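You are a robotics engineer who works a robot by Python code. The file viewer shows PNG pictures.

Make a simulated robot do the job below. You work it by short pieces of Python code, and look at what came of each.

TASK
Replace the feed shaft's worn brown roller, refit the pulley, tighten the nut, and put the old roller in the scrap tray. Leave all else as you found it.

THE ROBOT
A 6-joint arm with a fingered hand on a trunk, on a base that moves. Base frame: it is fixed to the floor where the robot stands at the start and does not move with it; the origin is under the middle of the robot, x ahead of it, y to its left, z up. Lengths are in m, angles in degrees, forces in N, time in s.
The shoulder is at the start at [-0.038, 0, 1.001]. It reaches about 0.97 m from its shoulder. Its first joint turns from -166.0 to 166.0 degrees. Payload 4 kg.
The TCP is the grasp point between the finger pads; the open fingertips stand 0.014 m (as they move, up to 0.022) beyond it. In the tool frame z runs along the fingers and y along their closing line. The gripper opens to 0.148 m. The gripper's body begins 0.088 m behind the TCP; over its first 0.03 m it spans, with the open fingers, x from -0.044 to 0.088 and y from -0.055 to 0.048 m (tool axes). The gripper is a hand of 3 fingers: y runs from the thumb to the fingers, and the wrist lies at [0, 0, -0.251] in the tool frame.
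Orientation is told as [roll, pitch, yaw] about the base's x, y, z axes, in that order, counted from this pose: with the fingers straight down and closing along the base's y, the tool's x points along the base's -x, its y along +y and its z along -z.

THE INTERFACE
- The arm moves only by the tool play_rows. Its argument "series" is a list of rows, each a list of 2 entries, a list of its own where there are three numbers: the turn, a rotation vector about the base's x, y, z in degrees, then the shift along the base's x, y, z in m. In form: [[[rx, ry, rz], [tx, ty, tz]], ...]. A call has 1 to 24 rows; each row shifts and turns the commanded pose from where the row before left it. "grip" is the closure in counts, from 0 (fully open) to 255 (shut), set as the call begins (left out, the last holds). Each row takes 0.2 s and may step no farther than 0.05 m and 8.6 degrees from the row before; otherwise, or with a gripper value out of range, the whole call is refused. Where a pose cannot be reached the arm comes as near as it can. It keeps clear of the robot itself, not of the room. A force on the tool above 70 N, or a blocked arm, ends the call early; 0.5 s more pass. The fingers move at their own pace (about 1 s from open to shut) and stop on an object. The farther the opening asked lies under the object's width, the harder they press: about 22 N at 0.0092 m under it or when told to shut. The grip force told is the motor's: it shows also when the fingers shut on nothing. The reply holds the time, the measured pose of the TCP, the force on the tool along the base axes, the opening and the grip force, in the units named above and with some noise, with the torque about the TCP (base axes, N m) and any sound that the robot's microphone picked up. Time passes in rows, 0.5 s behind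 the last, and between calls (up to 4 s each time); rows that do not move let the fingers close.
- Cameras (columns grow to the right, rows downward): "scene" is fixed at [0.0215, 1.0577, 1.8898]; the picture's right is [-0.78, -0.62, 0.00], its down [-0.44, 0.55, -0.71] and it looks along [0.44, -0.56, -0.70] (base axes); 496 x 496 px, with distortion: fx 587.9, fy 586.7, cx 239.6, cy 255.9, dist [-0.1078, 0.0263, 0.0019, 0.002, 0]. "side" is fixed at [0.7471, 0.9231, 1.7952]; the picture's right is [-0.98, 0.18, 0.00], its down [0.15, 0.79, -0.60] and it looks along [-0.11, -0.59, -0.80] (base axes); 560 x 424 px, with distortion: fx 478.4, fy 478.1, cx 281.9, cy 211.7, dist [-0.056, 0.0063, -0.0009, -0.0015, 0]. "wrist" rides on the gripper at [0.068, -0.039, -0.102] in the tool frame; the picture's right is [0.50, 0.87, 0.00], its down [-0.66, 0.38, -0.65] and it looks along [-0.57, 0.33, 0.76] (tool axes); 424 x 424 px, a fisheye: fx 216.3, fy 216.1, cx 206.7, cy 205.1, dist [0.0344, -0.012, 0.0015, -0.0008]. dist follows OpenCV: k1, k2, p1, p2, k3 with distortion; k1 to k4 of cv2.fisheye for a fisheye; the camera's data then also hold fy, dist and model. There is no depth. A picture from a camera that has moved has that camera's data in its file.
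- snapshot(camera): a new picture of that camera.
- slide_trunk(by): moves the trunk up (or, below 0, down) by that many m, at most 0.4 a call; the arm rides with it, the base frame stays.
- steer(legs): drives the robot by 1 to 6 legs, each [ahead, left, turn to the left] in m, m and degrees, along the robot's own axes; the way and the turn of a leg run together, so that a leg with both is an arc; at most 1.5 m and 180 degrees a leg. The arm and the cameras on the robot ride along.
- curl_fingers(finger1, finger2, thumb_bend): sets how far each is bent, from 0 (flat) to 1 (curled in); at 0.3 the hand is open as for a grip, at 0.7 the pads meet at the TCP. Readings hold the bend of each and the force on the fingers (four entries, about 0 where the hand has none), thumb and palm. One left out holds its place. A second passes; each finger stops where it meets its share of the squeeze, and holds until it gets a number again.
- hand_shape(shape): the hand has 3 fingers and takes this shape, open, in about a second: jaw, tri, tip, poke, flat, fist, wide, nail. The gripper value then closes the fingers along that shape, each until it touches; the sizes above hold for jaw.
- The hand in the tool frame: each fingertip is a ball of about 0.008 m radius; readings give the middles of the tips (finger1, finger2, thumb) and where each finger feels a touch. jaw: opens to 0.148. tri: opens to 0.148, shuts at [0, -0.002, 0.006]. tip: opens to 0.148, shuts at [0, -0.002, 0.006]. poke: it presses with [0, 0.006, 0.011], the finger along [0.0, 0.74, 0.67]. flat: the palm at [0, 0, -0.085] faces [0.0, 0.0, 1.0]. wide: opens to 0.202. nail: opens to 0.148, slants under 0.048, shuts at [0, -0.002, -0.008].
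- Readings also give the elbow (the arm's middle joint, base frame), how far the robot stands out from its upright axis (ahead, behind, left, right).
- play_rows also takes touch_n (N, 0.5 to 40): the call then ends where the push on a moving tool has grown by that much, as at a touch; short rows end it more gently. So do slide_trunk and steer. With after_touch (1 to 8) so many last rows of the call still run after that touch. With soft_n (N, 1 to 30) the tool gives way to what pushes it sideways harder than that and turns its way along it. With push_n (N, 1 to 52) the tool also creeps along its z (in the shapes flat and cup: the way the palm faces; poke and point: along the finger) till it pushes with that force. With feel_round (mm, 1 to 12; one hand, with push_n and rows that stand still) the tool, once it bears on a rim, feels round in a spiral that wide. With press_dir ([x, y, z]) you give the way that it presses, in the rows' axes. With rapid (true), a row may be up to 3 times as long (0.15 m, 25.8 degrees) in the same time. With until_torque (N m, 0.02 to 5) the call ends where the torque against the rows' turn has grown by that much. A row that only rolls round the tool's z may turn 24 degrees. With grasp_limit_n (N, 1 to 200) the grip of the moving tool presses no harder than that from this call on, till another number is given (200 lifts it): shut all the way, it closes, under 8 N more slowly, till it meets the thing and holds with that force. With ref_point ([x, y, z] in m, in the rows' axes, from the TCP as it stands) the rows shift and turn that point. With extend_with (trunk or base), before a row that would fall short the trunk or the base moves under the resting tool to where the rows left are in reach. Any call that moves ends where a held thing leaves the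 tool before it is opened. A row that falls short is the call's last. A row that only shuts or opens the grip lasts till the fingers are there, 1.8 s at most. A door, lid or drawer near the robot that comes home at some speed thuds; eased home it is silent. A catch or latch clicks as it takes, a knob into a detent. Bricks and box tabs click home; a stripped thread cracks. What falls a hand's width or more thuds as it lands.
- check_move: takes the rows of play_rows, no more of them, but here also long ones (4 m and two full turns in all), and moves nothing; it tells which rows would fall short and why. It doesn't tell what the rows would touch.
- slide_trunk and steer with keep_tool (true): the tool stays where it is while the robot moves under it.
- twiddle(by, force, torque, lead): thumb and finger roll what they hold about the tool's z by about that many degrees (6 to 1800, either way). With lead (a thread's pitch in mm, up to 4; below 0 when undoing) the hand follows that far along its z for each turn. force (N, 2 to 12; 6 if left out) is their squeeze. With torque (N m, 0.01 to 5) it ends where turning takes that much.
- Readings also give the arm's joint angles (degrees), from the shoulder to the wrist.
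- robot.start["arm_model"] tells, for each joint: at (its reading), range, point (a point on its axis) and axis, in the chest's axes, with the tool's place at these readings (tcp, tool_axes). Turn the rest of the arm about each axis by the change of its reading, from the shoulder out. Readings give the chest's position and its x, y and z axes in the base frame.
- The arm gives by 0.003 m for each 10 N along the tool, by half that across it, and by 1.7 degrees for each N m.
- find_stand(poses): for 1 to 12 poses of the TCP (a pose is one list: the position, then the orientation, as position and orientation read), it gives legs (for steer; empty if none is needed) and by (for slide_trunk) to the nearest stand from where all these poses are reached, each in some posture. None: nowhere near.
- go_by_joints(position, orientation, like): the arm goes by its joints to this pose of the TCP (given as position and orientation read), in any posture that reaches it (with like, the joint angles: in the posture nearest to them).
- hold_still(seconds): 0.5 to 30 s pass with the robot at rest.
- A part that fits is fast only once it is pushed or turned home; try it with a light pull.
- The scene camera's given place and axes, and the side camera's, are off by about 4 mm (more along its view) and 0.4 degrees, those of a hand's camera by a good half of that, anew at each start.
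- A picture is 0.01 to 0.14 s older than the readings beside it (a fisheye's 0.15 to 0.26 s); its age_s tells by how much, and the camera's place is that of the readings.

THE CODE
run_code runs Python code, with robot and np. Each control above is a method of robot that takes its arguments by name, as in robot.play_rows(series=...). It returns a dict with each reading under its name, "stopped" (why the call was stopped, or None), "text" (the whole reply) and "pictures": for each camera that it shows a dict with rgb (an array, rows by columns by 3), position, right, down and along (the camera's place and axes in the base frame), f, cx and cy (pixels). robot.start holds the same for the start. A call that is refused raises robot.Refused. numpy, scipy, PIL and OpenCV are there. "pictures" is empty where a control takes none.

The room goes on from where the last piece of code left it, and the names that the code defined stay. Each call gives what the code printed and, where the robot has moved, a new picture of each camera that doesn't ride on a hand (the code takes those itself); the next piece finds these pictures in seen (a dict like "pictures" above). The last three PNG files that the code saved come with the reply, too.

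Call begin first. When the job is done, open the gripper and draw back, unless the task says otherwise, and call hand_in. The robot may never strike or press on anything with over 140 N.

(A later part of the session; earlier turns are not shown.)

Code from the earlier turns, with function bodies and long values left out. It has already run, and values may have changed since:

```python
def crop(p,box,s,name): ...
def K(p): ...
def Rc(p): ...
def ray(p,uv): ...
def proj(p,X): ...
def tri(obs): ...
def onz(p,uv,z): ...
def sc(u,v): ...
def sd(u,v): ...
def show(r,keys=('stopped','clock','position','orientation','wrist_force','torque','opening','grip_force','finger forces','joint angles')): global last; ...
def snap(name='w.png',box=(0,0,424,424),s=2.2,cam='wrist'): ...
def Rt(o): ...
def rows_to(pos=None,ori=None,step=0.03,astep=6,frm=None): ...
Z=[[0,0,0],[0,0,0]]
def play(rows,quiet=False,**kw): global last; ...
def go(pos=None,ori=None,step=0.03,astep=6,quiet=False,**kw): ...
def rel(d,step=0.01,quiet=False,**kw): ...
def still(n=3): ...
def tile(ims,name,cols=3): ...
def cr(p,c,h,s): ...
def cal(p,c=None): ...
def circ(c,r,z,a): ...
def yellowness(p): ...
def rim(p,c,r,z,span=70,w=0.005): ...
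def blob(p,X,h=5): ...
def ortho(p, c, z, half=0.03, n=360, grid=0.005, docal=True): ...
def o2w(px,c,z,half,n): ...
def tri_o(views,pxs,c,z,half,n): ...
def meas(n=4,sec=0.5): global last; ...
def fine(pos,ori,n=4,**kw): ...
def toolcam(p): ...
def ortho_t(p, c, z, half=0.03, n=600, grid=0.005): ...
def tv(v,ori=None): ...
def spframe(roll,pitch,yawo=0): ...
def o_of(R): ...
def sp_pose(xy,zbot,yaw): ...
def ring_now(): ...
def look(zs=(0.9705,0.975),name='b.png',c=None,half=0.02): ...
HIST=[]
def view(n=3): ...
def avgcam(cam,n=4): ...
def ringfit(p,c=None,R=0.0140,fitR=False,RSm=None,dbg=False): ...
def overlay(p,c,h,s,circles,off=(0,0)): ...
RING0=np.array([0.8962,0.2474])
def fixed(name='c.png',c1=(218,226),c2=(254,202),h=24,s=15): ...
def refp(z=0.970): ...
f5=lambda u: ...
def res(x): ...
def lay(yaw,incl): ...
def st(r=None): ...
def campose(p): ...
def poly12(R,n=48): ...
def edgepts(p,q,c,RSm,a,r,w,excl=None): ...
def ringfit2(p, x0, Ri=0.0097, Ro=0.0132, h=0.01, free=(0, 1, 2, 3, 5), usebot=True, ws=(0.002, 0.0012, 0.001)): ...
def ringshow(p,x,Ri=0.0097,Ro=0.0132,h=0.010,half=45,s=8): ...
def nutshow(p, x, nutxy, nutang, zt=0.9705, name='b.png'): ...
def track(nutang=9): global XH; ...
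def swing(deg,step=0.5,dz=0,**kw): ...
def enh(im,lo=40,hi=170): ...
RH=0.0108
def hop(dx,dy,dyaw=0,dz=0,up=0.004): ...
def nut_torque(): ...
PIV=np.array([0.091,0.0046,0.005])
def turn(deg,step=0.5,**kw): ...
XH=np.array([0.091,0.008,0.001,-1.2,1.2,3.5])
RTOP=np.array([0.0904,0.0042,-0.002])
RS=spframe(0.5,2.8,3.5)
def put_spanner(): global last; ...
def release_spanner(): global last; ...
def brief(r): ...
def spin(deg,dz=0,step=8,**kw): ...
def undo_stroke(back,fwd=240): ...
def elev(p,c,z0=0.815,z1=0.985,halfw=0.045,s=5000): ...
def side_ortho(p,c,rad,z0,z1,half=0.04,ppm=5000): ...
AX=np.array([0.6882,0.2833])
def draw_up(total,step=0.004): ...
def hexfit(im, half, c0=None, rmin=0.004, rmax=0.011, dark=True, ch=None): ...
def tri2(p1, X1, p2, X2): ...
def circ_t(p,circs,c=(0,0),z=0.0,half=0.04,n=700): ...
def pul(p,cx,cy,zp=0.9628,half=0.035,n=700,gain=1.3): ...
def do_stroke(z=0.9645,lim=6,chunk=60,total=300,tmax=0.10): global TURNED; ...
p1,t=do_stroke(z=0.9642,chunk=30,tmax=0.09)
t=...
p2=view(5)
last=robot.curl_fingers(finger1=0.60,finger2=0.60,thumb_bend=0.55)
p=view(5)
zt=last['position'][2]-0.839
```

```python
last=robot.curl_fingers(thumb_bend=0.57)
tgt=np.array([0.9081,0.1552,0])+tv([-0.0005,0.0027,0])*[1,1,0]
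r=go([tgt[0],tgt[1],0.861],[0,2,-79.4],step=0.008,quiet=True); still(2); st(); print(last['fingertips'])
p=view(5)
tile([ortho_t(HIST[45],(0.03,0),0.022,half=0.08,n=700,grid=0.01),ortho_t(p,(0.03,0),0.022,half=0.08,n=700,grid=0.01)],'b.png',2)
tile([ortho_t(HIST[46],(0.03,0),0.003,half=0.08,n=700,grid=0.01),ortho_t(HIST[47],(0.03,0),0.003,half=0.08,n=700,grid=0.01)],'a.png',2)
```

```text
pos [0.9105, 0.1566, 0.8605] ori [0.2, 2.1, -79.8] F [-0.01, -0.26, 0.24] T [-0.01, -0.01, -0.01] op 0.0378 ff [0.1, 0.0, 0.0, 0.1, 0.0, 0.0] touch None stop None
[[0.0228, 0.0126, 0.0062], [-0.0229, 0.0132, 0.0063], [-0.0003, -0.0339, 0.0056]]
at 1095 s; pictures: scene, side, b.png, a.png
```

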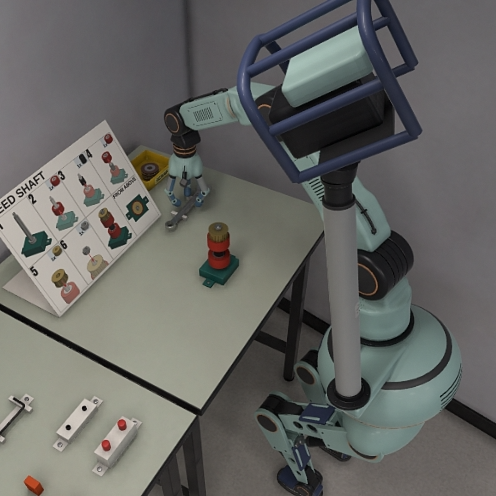

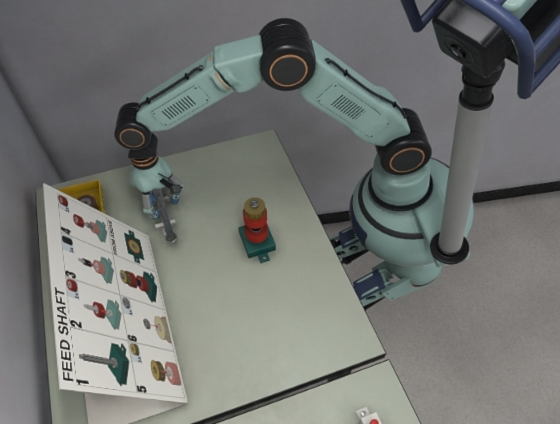

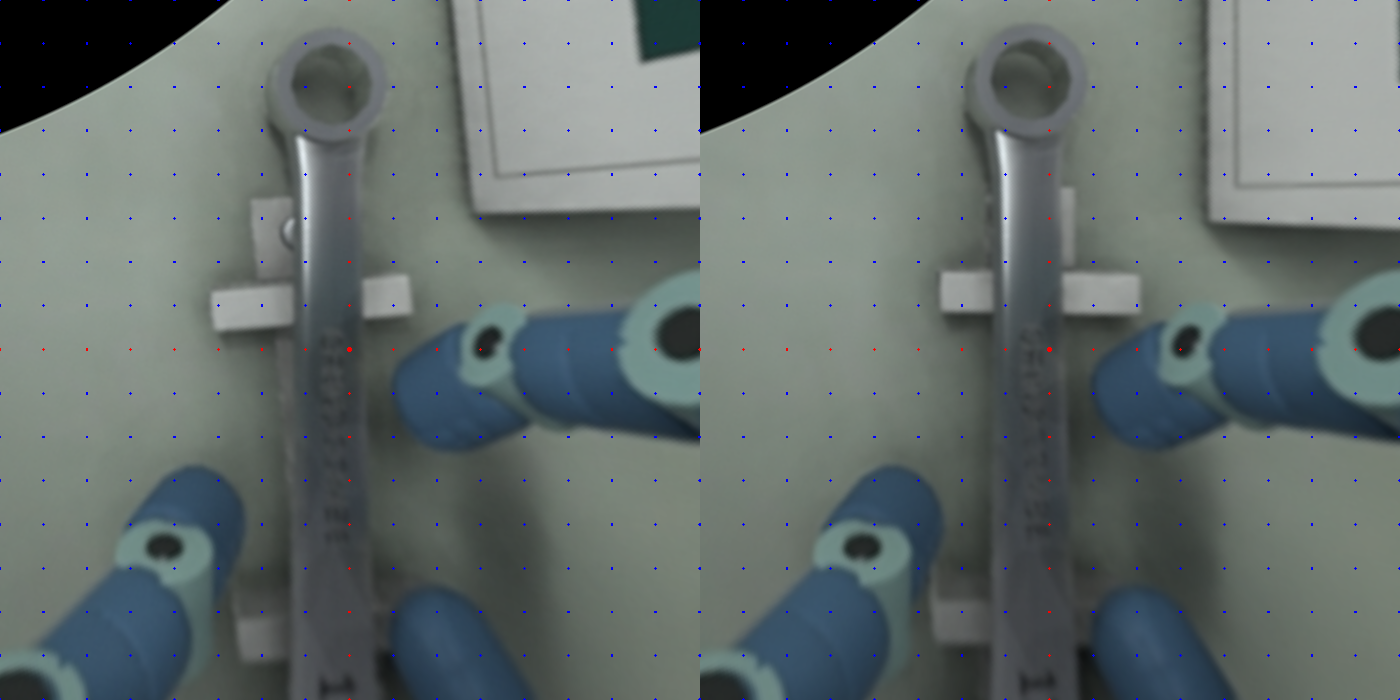

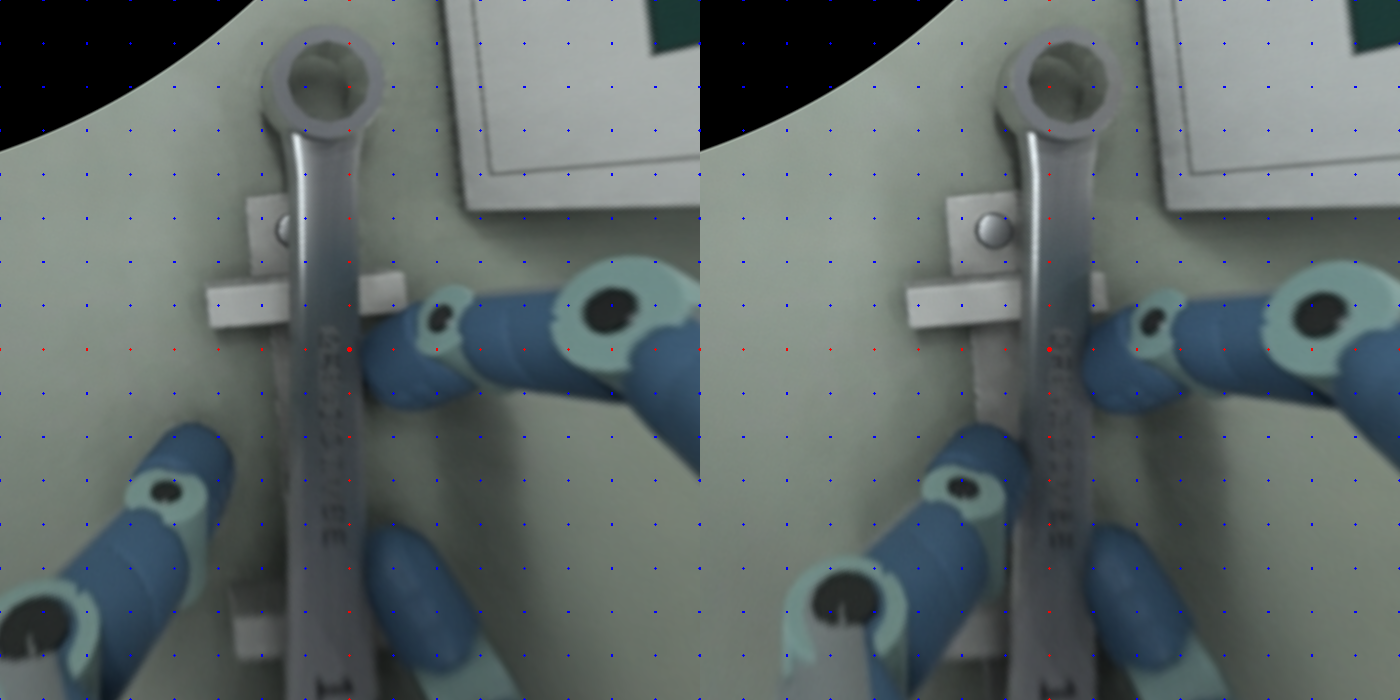

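```python
r=rel(tv([0.0008,0,0])*[1,1,0]+np.array([0,0,-0.010]),step=0.003,quiet=True,touch_n=3)
r=rel([0,0,0.8408-last['position'][2]],step=0.002,quiet=True,touch_n=3); still(3); st()
p0=view(4)
tile([ortho_t(HIST[46],(0.03,0),0.003,half=0.08,n=700,grid=0.01),ortho_t(p0,(0.03,0),0.003,half=0.08,n=700,grid=0.01)],'a.png',2)
print(ringfit2(HIST[46],[0.091,-0.005,0.004,0,-2,0],h=RH,free=(0,1,2),usebot=False,ws=(0.003,0.002,0.001)))
print(ringfit2(p0,[0.091,-0.005,0.004,0,-2,0],h=RH,free=(0,1,2),usebot=False,ws=(0.003,0.002,0.001)))
print(HIST[46]['all'].mean(0),HIST[47]['all'].mean(0),p0['all'].mean(0))
```

```text
pos [0.9113, 0.1554, 0.8404] ori [0.2, 2.1, -79.8] F [0.02, -0.35, 0.06] T [0.02, 0.01, 0.04] op 0.0378 ff [0.1, 0.1, 0.0, 0.1, 0.1, 0.0] touch None stop None
(array([ 0.0921, -0.0038,  0.0063,  0.    , -2.    ,  0.    ]), [48, 21], 0.47)
(array([ 0.0924, -0.0034,  0.0062,  0.    , -2.    ,  0.    ]), [48, 21], 0.54)
[0.8707 0.2185 0.946 ] [0.8708 0.2185 0.9457] [0.8613 0.2111 0.9478]
at 1099 s; pictures: scene, side, a.png
```

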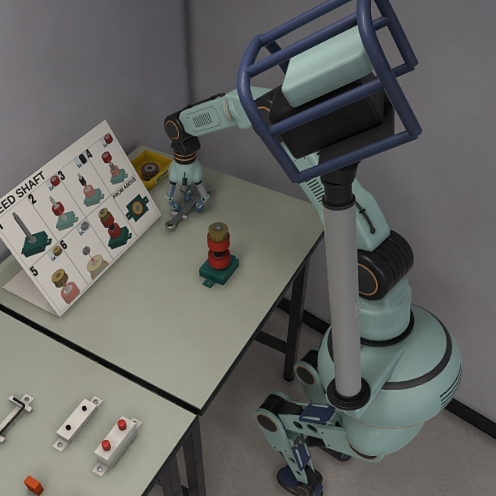

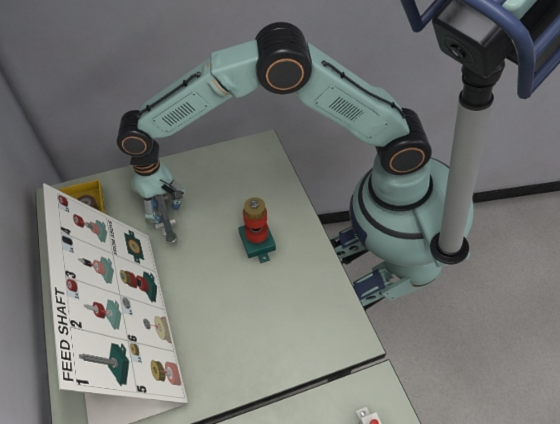

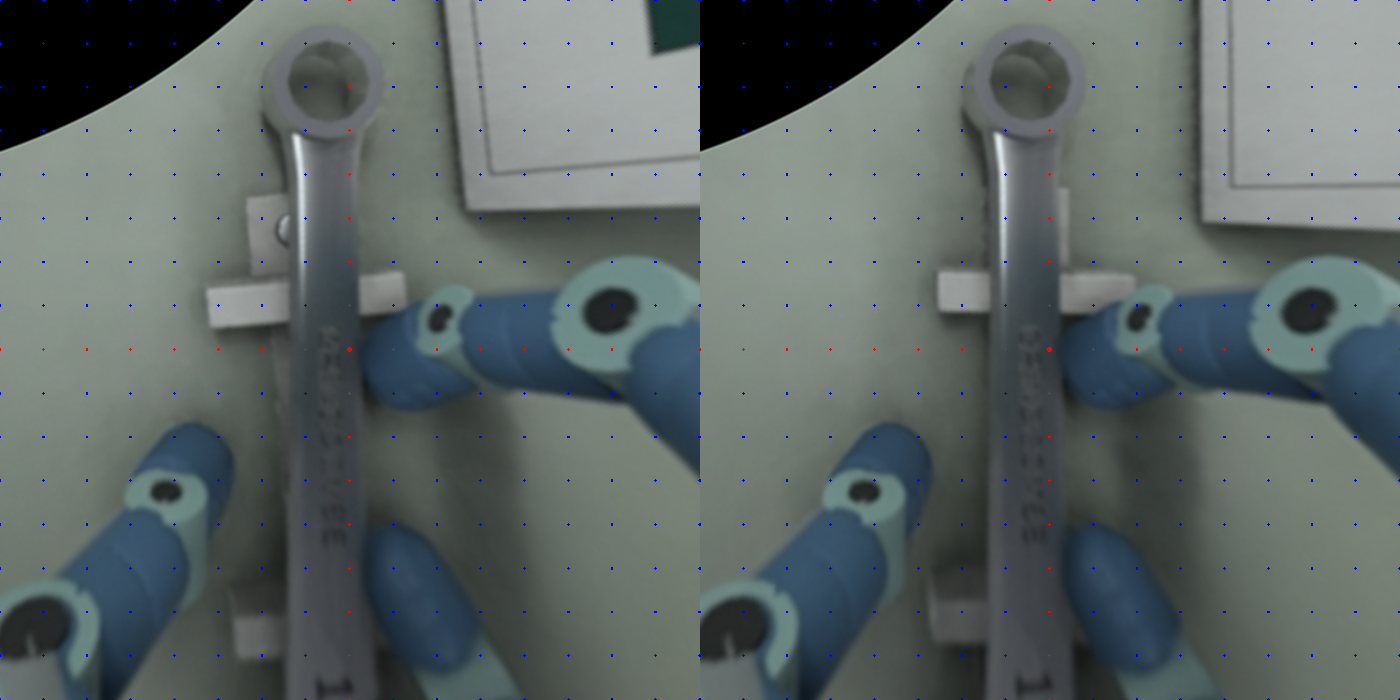

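```python
for tb in (0.62,0.68,0.8):
    last=robot.curl_fingers(thumb_bend=tb); st()
p1=view(4)
print(ringfit2(p1,[0.091,0.005,0.004,0,-1,1],h=RH,free=(0,1,2),usebot=False,ws=(0.003,0.002,0.001)))
r=rel([0,0,0.02],step=0.003,quiet=True,touch_n=8); still(3); st()
p2=view(5)
x,ne,e=ringfit2(p2,[0.091,0.005,0.004,-1,-1,1],h=RH,free=(0,1,2,3,5)); print(x,ne,e)
tile([ortho_t(HIST[48],(0.03,0),0.003,half=0.08,n=700,grid=0.01),ortho_t(p2,(0.03,0),0.003,half=0.08,n=700,grid=0.01)],'a.png',2)
ringshow(p2,x,h=RH).save('b.png')
```

```text
pos [0.9114, 0.1554, 0.8404] ori [0.2, 2.1, -79.8] F [-0.34, 0.02, -0.26] T [-0.01, 0.02, 0.01] op 0.0281 ff [0.0, 0.1, 0.0, 0.1, 0.0, 0.1] touch None stop None
pos [0.9115, 0.1554, 0.8403] ori [0.2, 2.1, -79.8] F [-0.48, -0.1, 0.43] T [0.0, 0.04, 0.02] op 0.0217 ff [7.5, 7.1, 0.1, 0.0, 14.2, 0.0] touch [[0.022, 0.0099, 0.0062], [-0.0229, 0.01, 0.0059], [0.0005, -0.0078, 0.0064]] stop None
pos [0.9114, 0.1554, 0.84] ori [0.2, 2.1, -79.8] F [0.06, 0.17, -0.04] T [-0.03, 0.02, -0.01] op 0.021 ff [9.7, 9.6, 0.0, 0.0, 19.1, 0.0] touch [[0.0217, 0.0118, 0.0046], [-0.0235, 0.0122, 0.0061], [0.0001, -0.0057, 0.0063]] stop None
(array([ 0.093 ,  0.0069,  0.0083,  0.    , -1.    ,  1.    ]), [48, 13], 0.85)
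pos [0.9115, 0.1564, 0.8611] ori [0.2, 2.1, -79.8] F [0.09, 0.11, -1.48] T [0.0, -0.01, 0.02] op 0.0207 ff [10.0, 9.7, 0.0, 0.0, 19.5, 0.0] touch [[0.0219, 0.0123, 0.0063], [-0.0229, 0.0104, 0.0062], [0.0003, -0.0059, 0.006]] stop None
[ 0.0918  0.005   0.0054 -5.248  -1.     -3.1908] [47, 17, 16] 0.44
at 1104 s; pictures: scene, side, a.png, b.png
```

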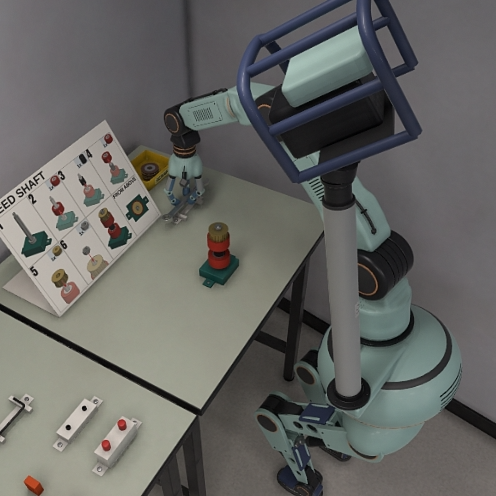

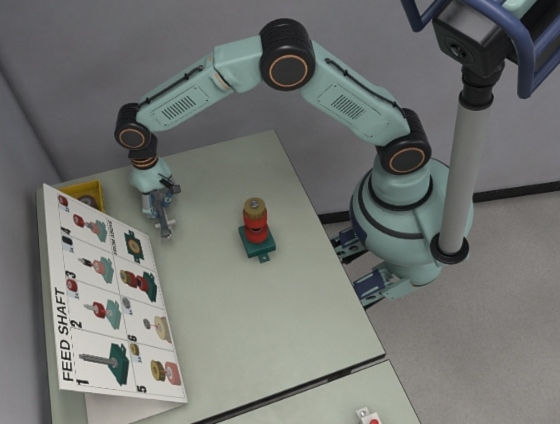

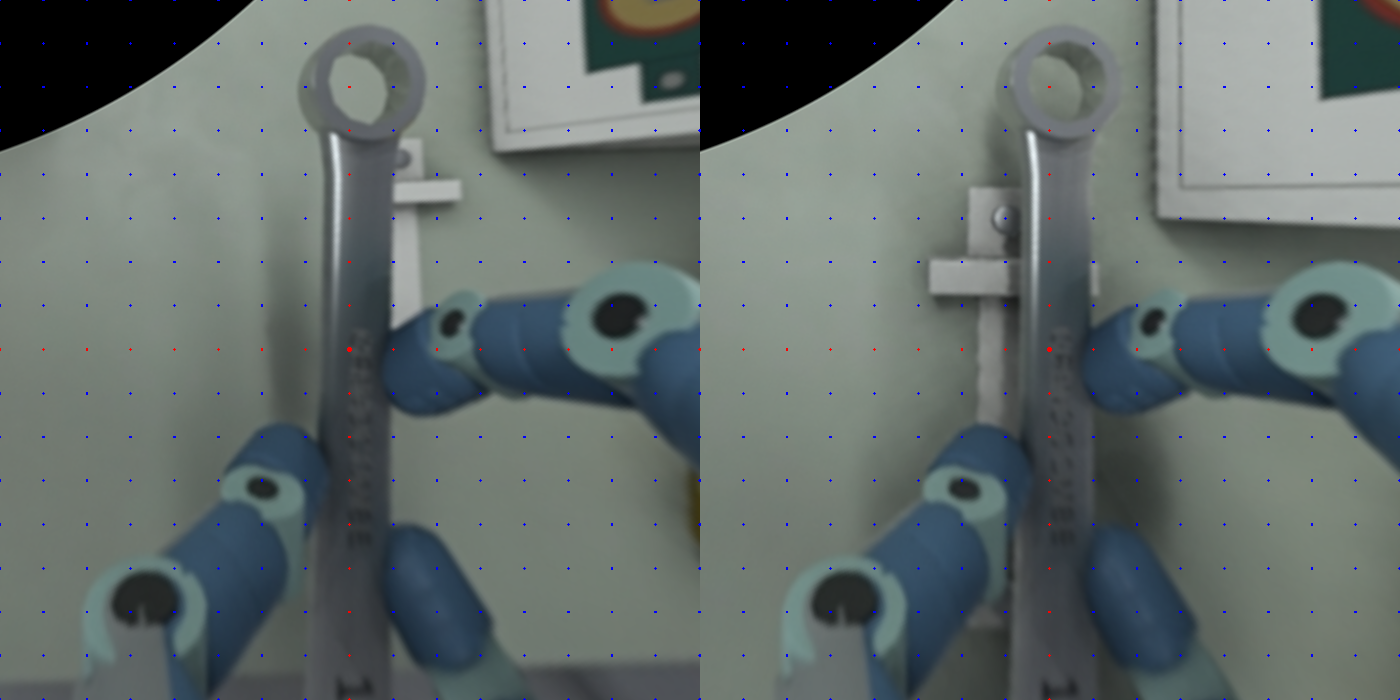

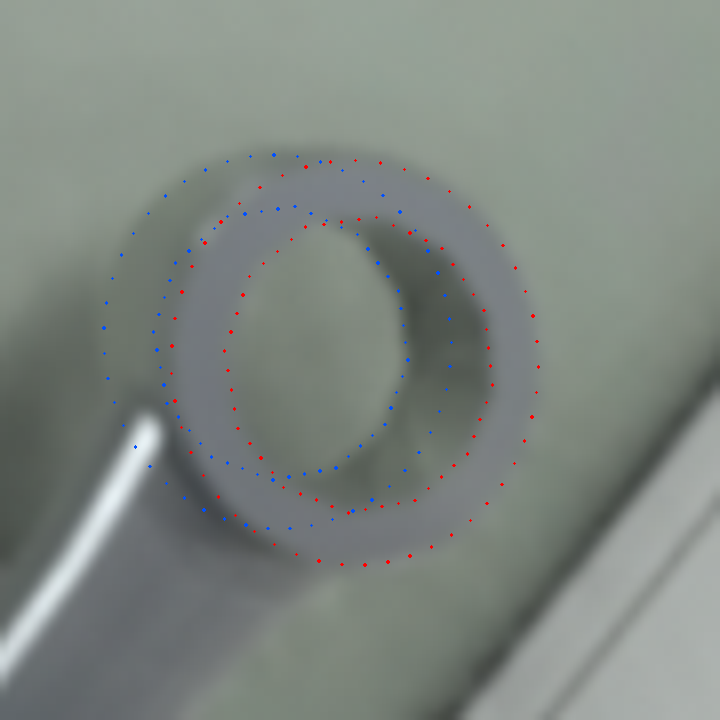

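```python
r=go([0.90,0.15,0.90],[0,2,-80],step=0.01,quiet=True)
r=go([0.8404,0.1202,0.9492],[-0.2,1.6,-82.9],step=0.012,quiet=True); still(2); st()
p2=view(8); PH=p2
ims=[]
for q in (HIST[48],p2):
    x,ne,e=ringfit2(q,[0.091,0.005,0.004,-1,-1,1],h=RH,free=(0,1,2,3,5)); print(x,ne,e)
    x,ne,e=ringfit2(q,[0.091,0.005,0.004,-1.2,-0.8,1],h=RH,free=(0,1,2)); print(x,ne,e)
    ims.append(ringshow(q,x,h=RH))
tile(ims,'b.png',2)
tile([ortho_t(HIST[48],(0.0,0),0.004,half=0.11,n=770,grid=0.01),ortho_t(p2,(0.0,0),0.004,half=0.11,n=770,grid=0.01)],'a.png',2)
```

```text
pos [0.8415, 0.1197, 0.9484] ori [-0.6, 1.4, -82.6] F [-0.15, 0.66, -1.03] T [0.0, 0.02, 0.0] op 0.0206 ff [10.1, 9.6, 0.1, 0.0, 19.6, 0.0] touch [[0.0224, 0.0123, 0.0061], [-0.0231, 0.0112, 0.0055], [0.0006, -0.0059, 0.0065]] stop None
[ 0.0913  0.0049  0.0036 -2.8271 -1.      4.0155] [44, 20, 16] 0.38
[ 0.0916  0.0052  0.0047 -1.2    -0.8     1.    ] [43, 20, 16] 0.69
[ 0.0916  0.0048  0.0051 -4.3611 -1.      2.611 ] [45, 20, 16] 0.36
[ 0.0922  0.0056  0.0073 -1.2    -0.8     1.    ] [46, 20, 16] 0.63
at 1108 s; pictures: scene, side, b.png, a.png
```

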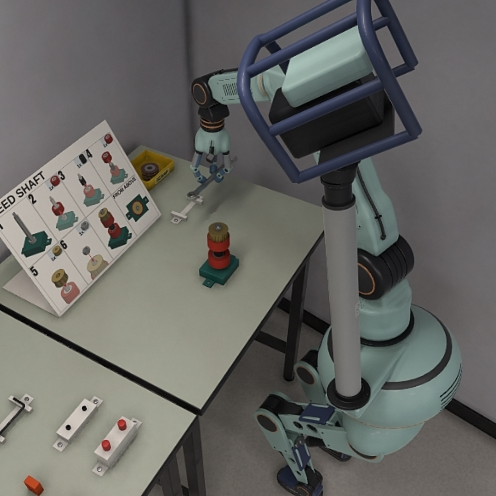

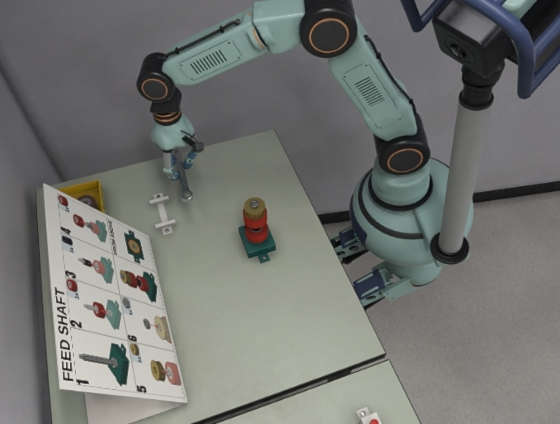

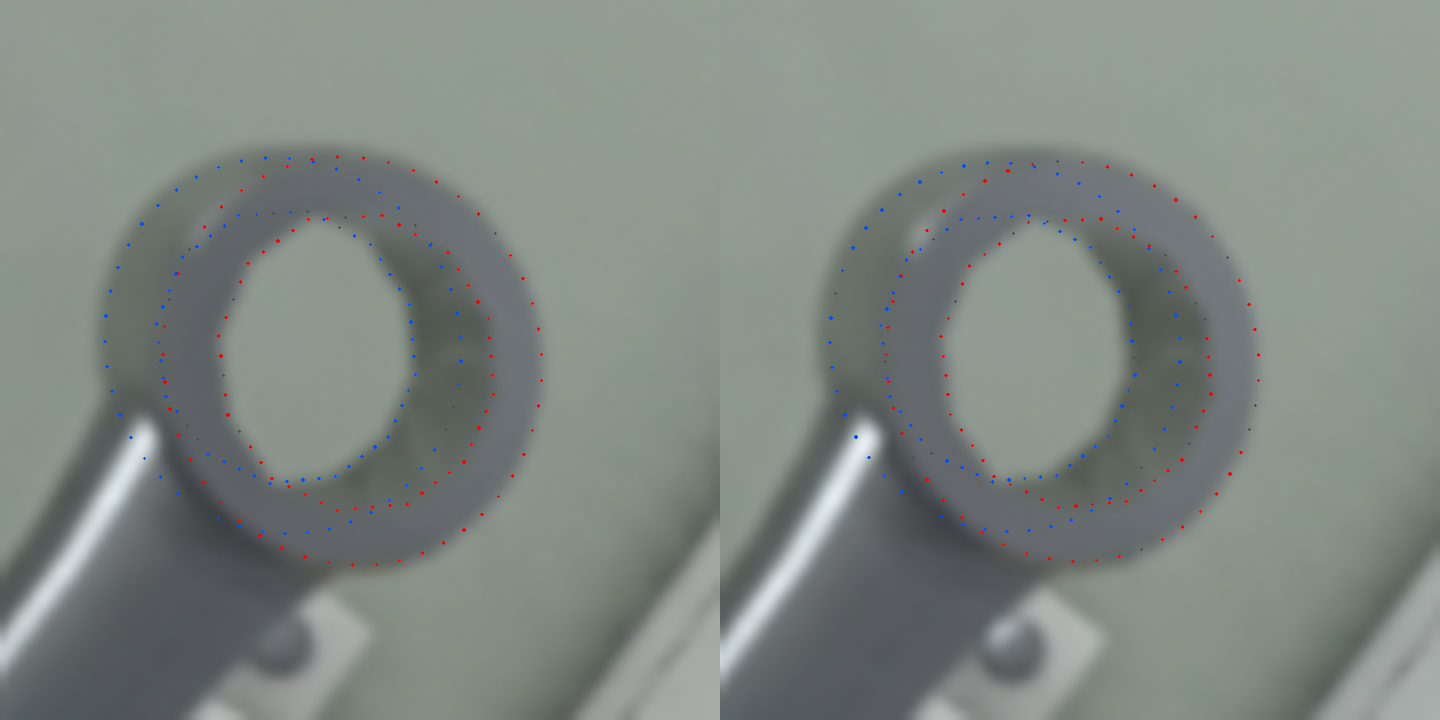

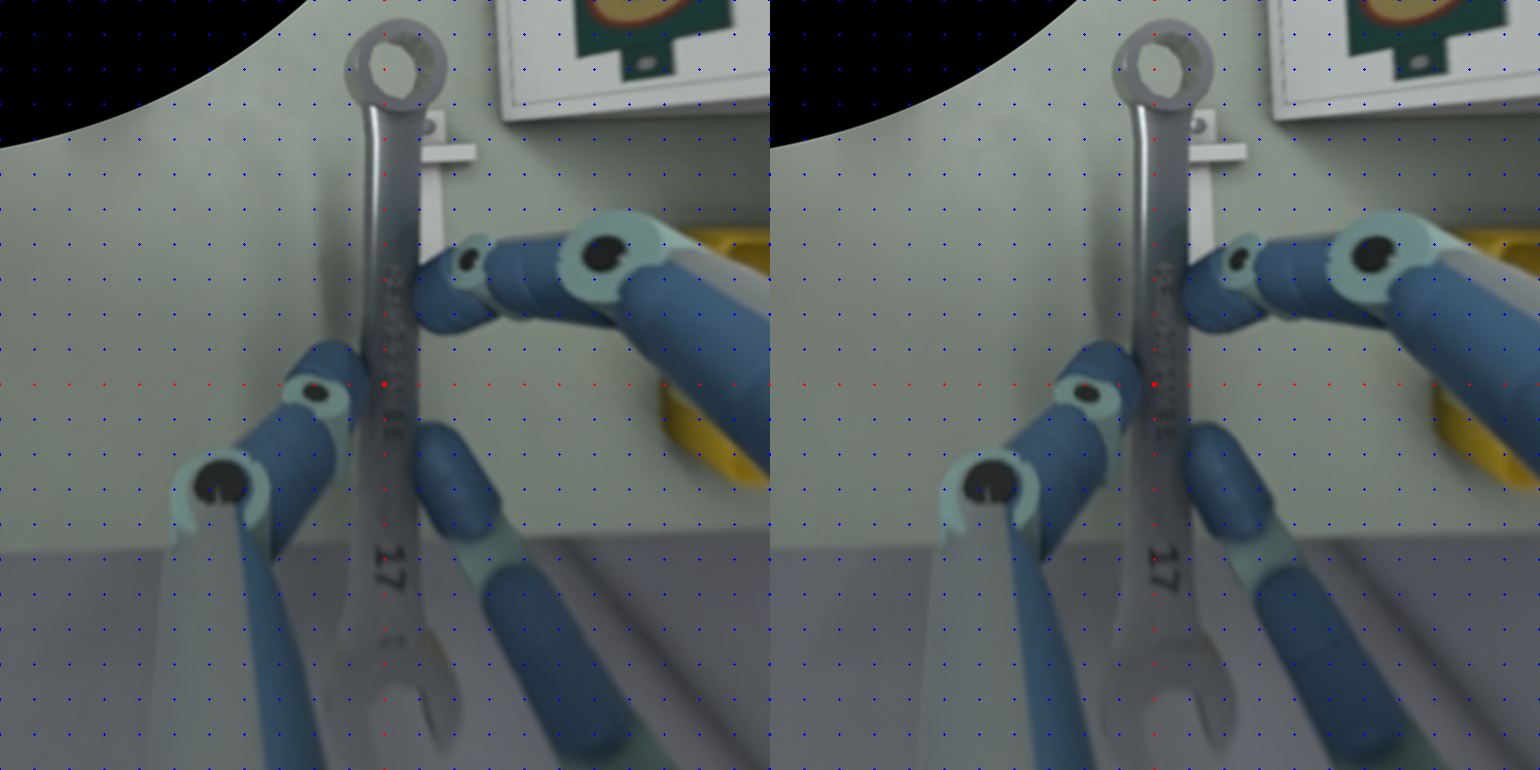

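```python
RTOP=np.array([0.0916,0.005,0.005]); RS=spframe(-2.7,-1.3,1); XH=np.array([*RTOP,-2.7,-1.3,1.0]); NUTA=42.6
pos,ori=sp_pose([0.80,0.23],0.995,-77.4); go(pos,ori,step=0.015,astep=3,quiet=True)
pos,ori=sp_pose(AX,0.995,-77.4); go(pos,ori,step=0.015,astep=3,quiet=True)
pos,ori=sp_pose(AX,0.9785,-77.4); go(pos,ori,step=0.003,quiet=True,touch_n=2); still(4); st(); print(pos,ori)
p=view(6); PR=p
def ov(p,x,ang): return nutshow(p,x,AX,ang)
tile([ov(p,XH,NUTA),ringshow(p,XH,h=RH)],'b.png',2)
tile([ortho_t(HIST[i],(0.091,0.005),0.016,half=0.02,n=480,grid=0) for i in (71,72,74)],'a.png',3)
```

```text
pos [0.7058, 0.1928, 0.9918] ori [2.6, 1.0, -76.2] F [-0.21, -0.11, -1.59] T [0.01, 0.02, -0.01] op 0.0204 ff [10.1, 9.6, 0.0, 0.0, 19.8, 0.0] touch [[0.022, 0.0114, 0.0055], [-0.0229, 0.0107, 0.0056], [-0.0001, -0.006, 0.005]] stop None
[0.7047 0.193  0.992 ] [  2.7007   1.3    -76.4008]
ring bottom [0.6899 0.2834 0.9793] ring ori [ -0.1148  -0.2744 -77.2634]
at 1114 s; pictures: scene, side, b.png, a.png
```

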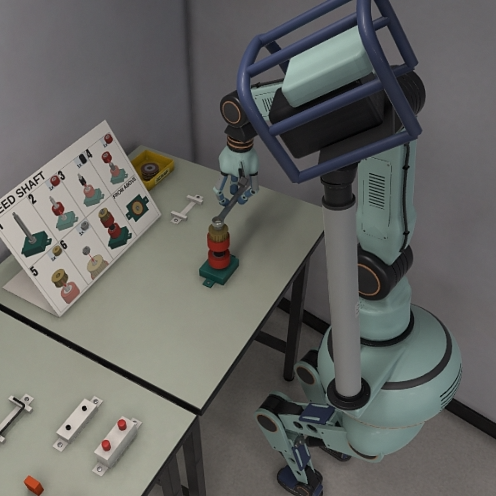

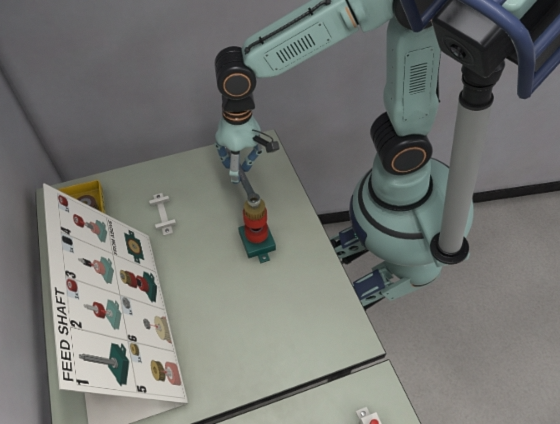

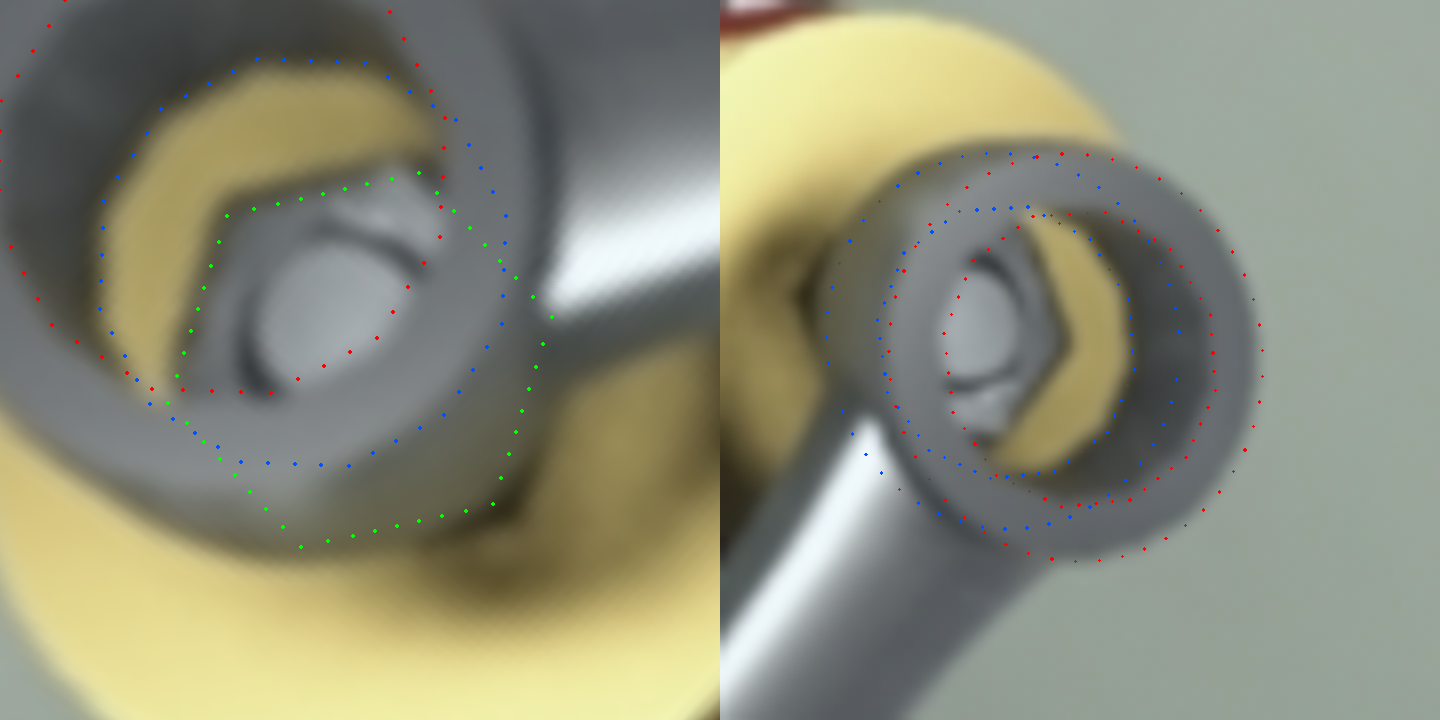

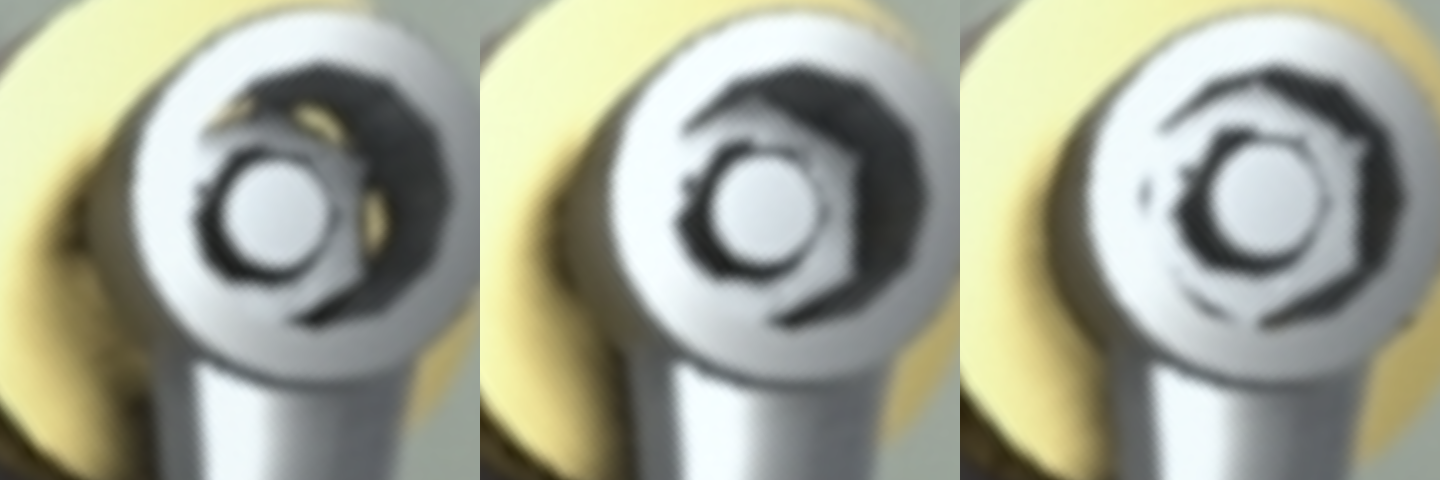

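```python
r=rel([-0.001,0,-0.0062],step=0.0015,quiet=True); still(4); st()
def look(n=6):
    p=view(n); 
    tile([ov(p,XH,NUTA),ortho_t(p,(0.091,0.005),0.016,half=0.018,n=720,grid=0)],'b.png',2); return p
p=look()
```

```text
pos [0.7036, 0.1924, 0.9849] ori [2.6, 1.0, -76.2] F [0.15, 0.14, -1.6] T [0.02, 0.0, -0.04] op 0.0204 ff [10.1, 9.7, 0.1, 0.1, 19.8, 0.1] touch [[0.0226, 0.0115, 0.006], [-0.0231, 0.0107, 0.0061], [-0.0004, -0.0058, 0.0056]] stop None
ring bottom [0.6873 0.2824 0.9712] ring ori [ -0.1089  -0.1817 -77.1663]
at 1116 s; pictures: scene, side, b.png
```

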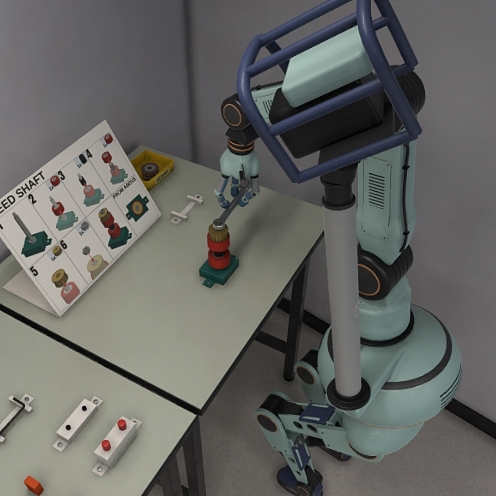

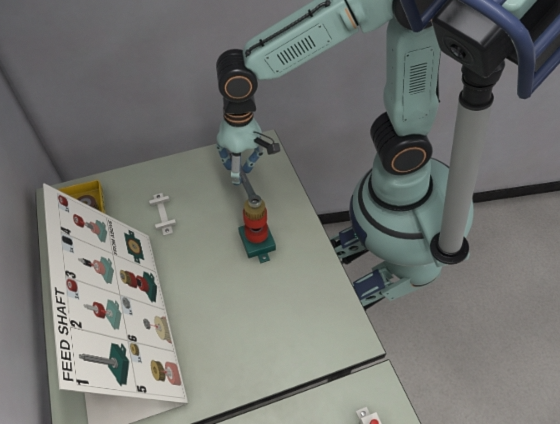

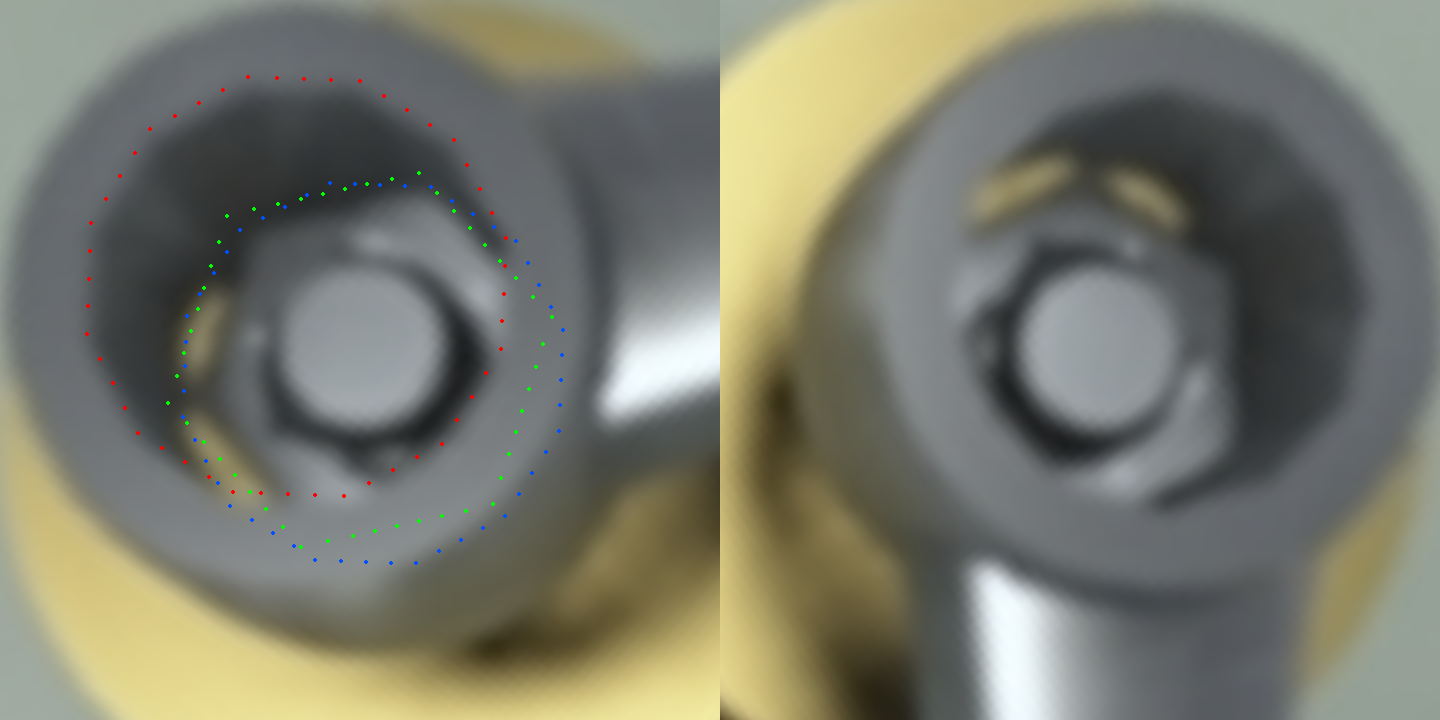

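```python
hop(0.0011,0.0001,dz=0.0005)
p=look()
```

```text
pos [0.7052, 0.1918, 0.9869] ori [2.6, 1.0, -76.2] F [-0.01, 0.37, -1.59] T [0.06, 0.0, 0.01] op 0.0204 ff [10.1, 9.6, 0.0, 0.1, 19.8, 0.1] touch [[0.0224, 0.012, 0.0059], [-0.0228, 0.0108, 0.0058], [-0.0005, -0.006, 0.0068]] stop None
ring bottom [0.6894 0.2817 0.9725] ring ori [ -0.143   -0.2203 -77.2655]
at 1119 s; pictures: scene, side, b.png
```

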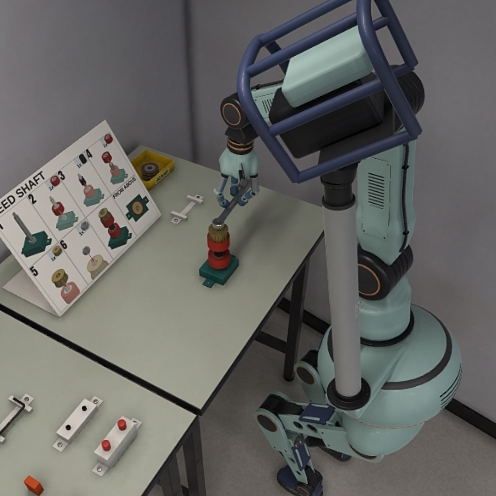

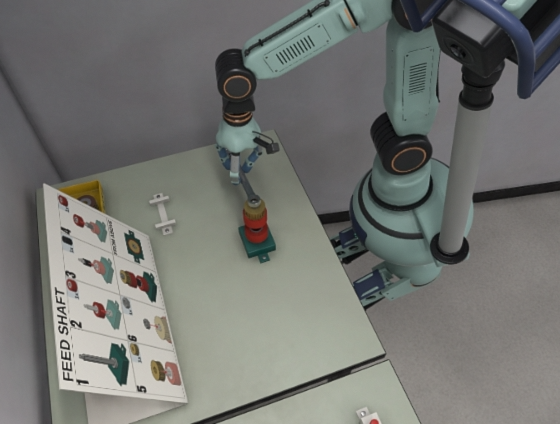

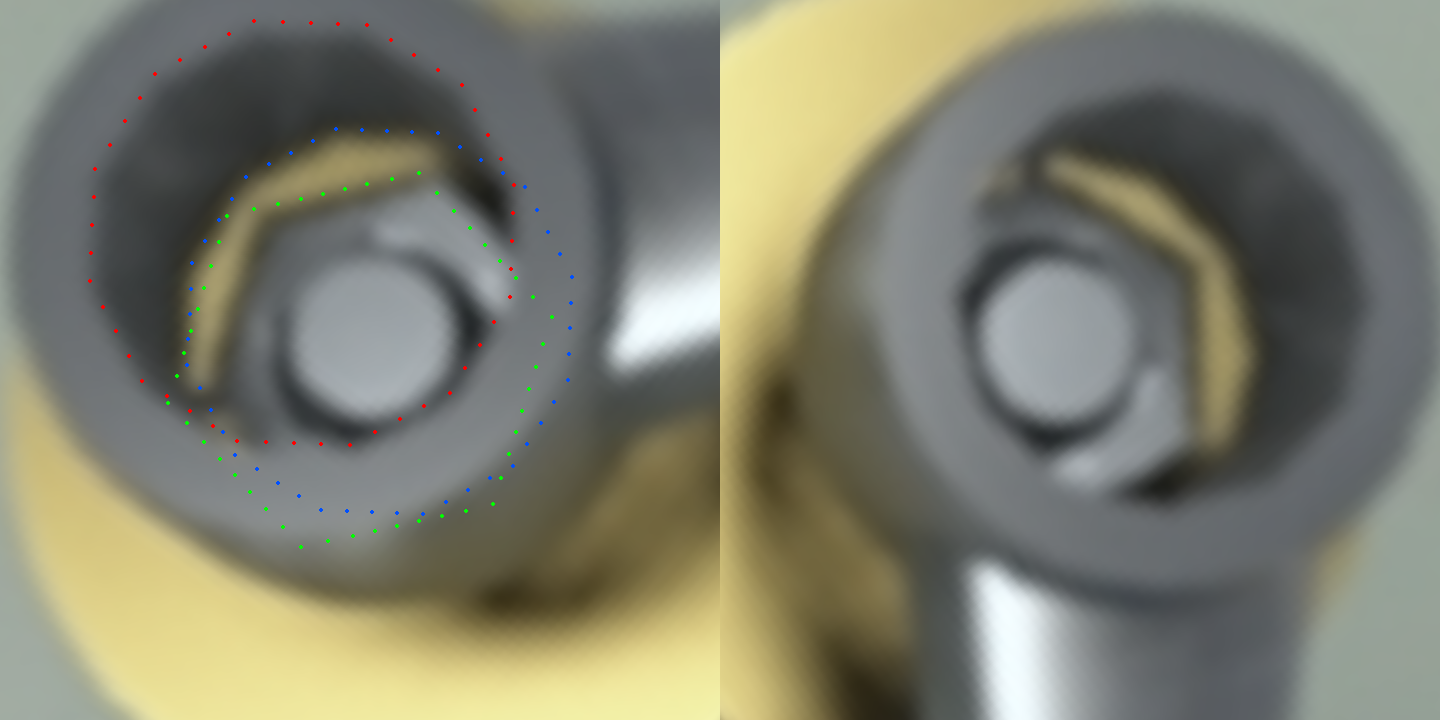

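```python
r=rel([0,0,-0.0015],step=0.0005,quiet=True); still(4); st()
p=look()
```

```text
pos [0.7061, 0.1921, 0.9842] ori [2.6, 1.0, -76.2] F [0.24, -0.06, -1.44] T [0.0, 0.0, -0.02] op 0.0204 ff [10.1, 9.7, 0.0, 0.0, 19.8, 0.1] touch [[0.0217, 0.0123, 0.0056], [-0.0227, 0.0117, 0.0061], [0.0004, -0.0055, 0.006]] stop None
ring bottom [0.6898 0.2816 0.9719] ring ori [ -0.0853  -0.3043 -77.3267]
at 1120 s; pictures: scene, side, b.png
```

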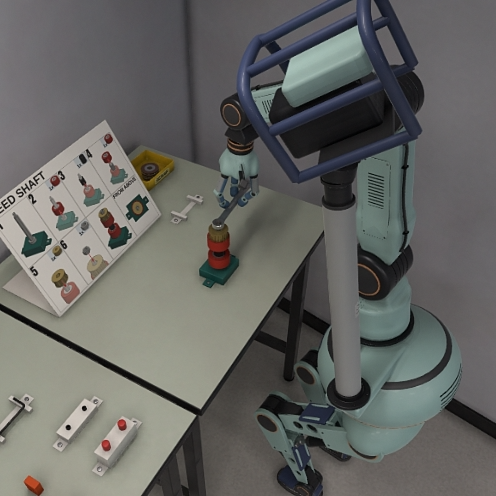

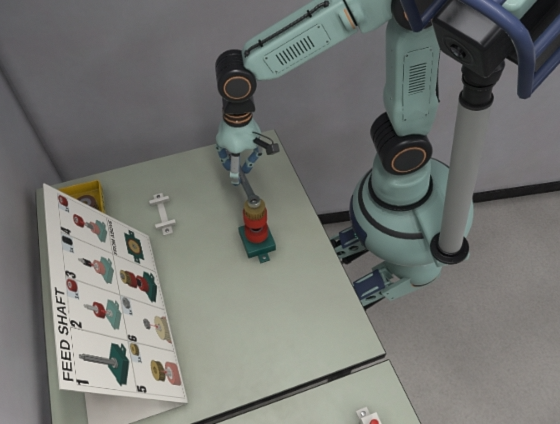

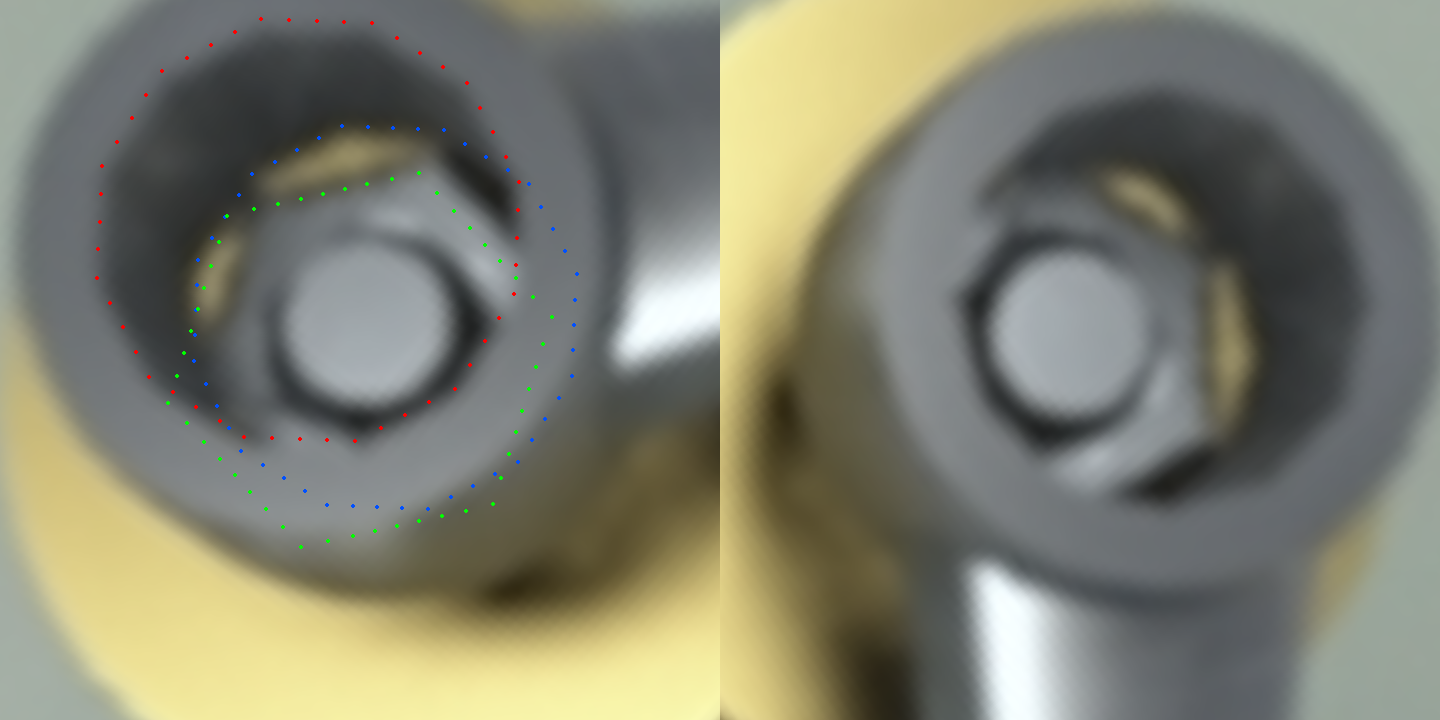

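```python
hop(-0.0005,0.0003,dz=0.0)
p=look()
```

```text
pos [0.7056, 0.1928, 0.9855] ori [2.6, 1.0, -76.2] F [0.16, 0.03, -1.29] T [0.01, 0.02, 0.02] op 0.0204 ff [10.1, 9.7, 0.0, 0.0, 19.8, 0.0] touch [[0.0222, 0.0127, 0.006], [-0.0234, 0.0108, 0.0057], [-0.0003, -0.0065, 0.0058]] stop None
ring bottom [0.6884 0.283  0.9729] ring ori [ -0.196   -0.2527 -77.1886]
at 1123 s; pictures: scene, side, b.png
```

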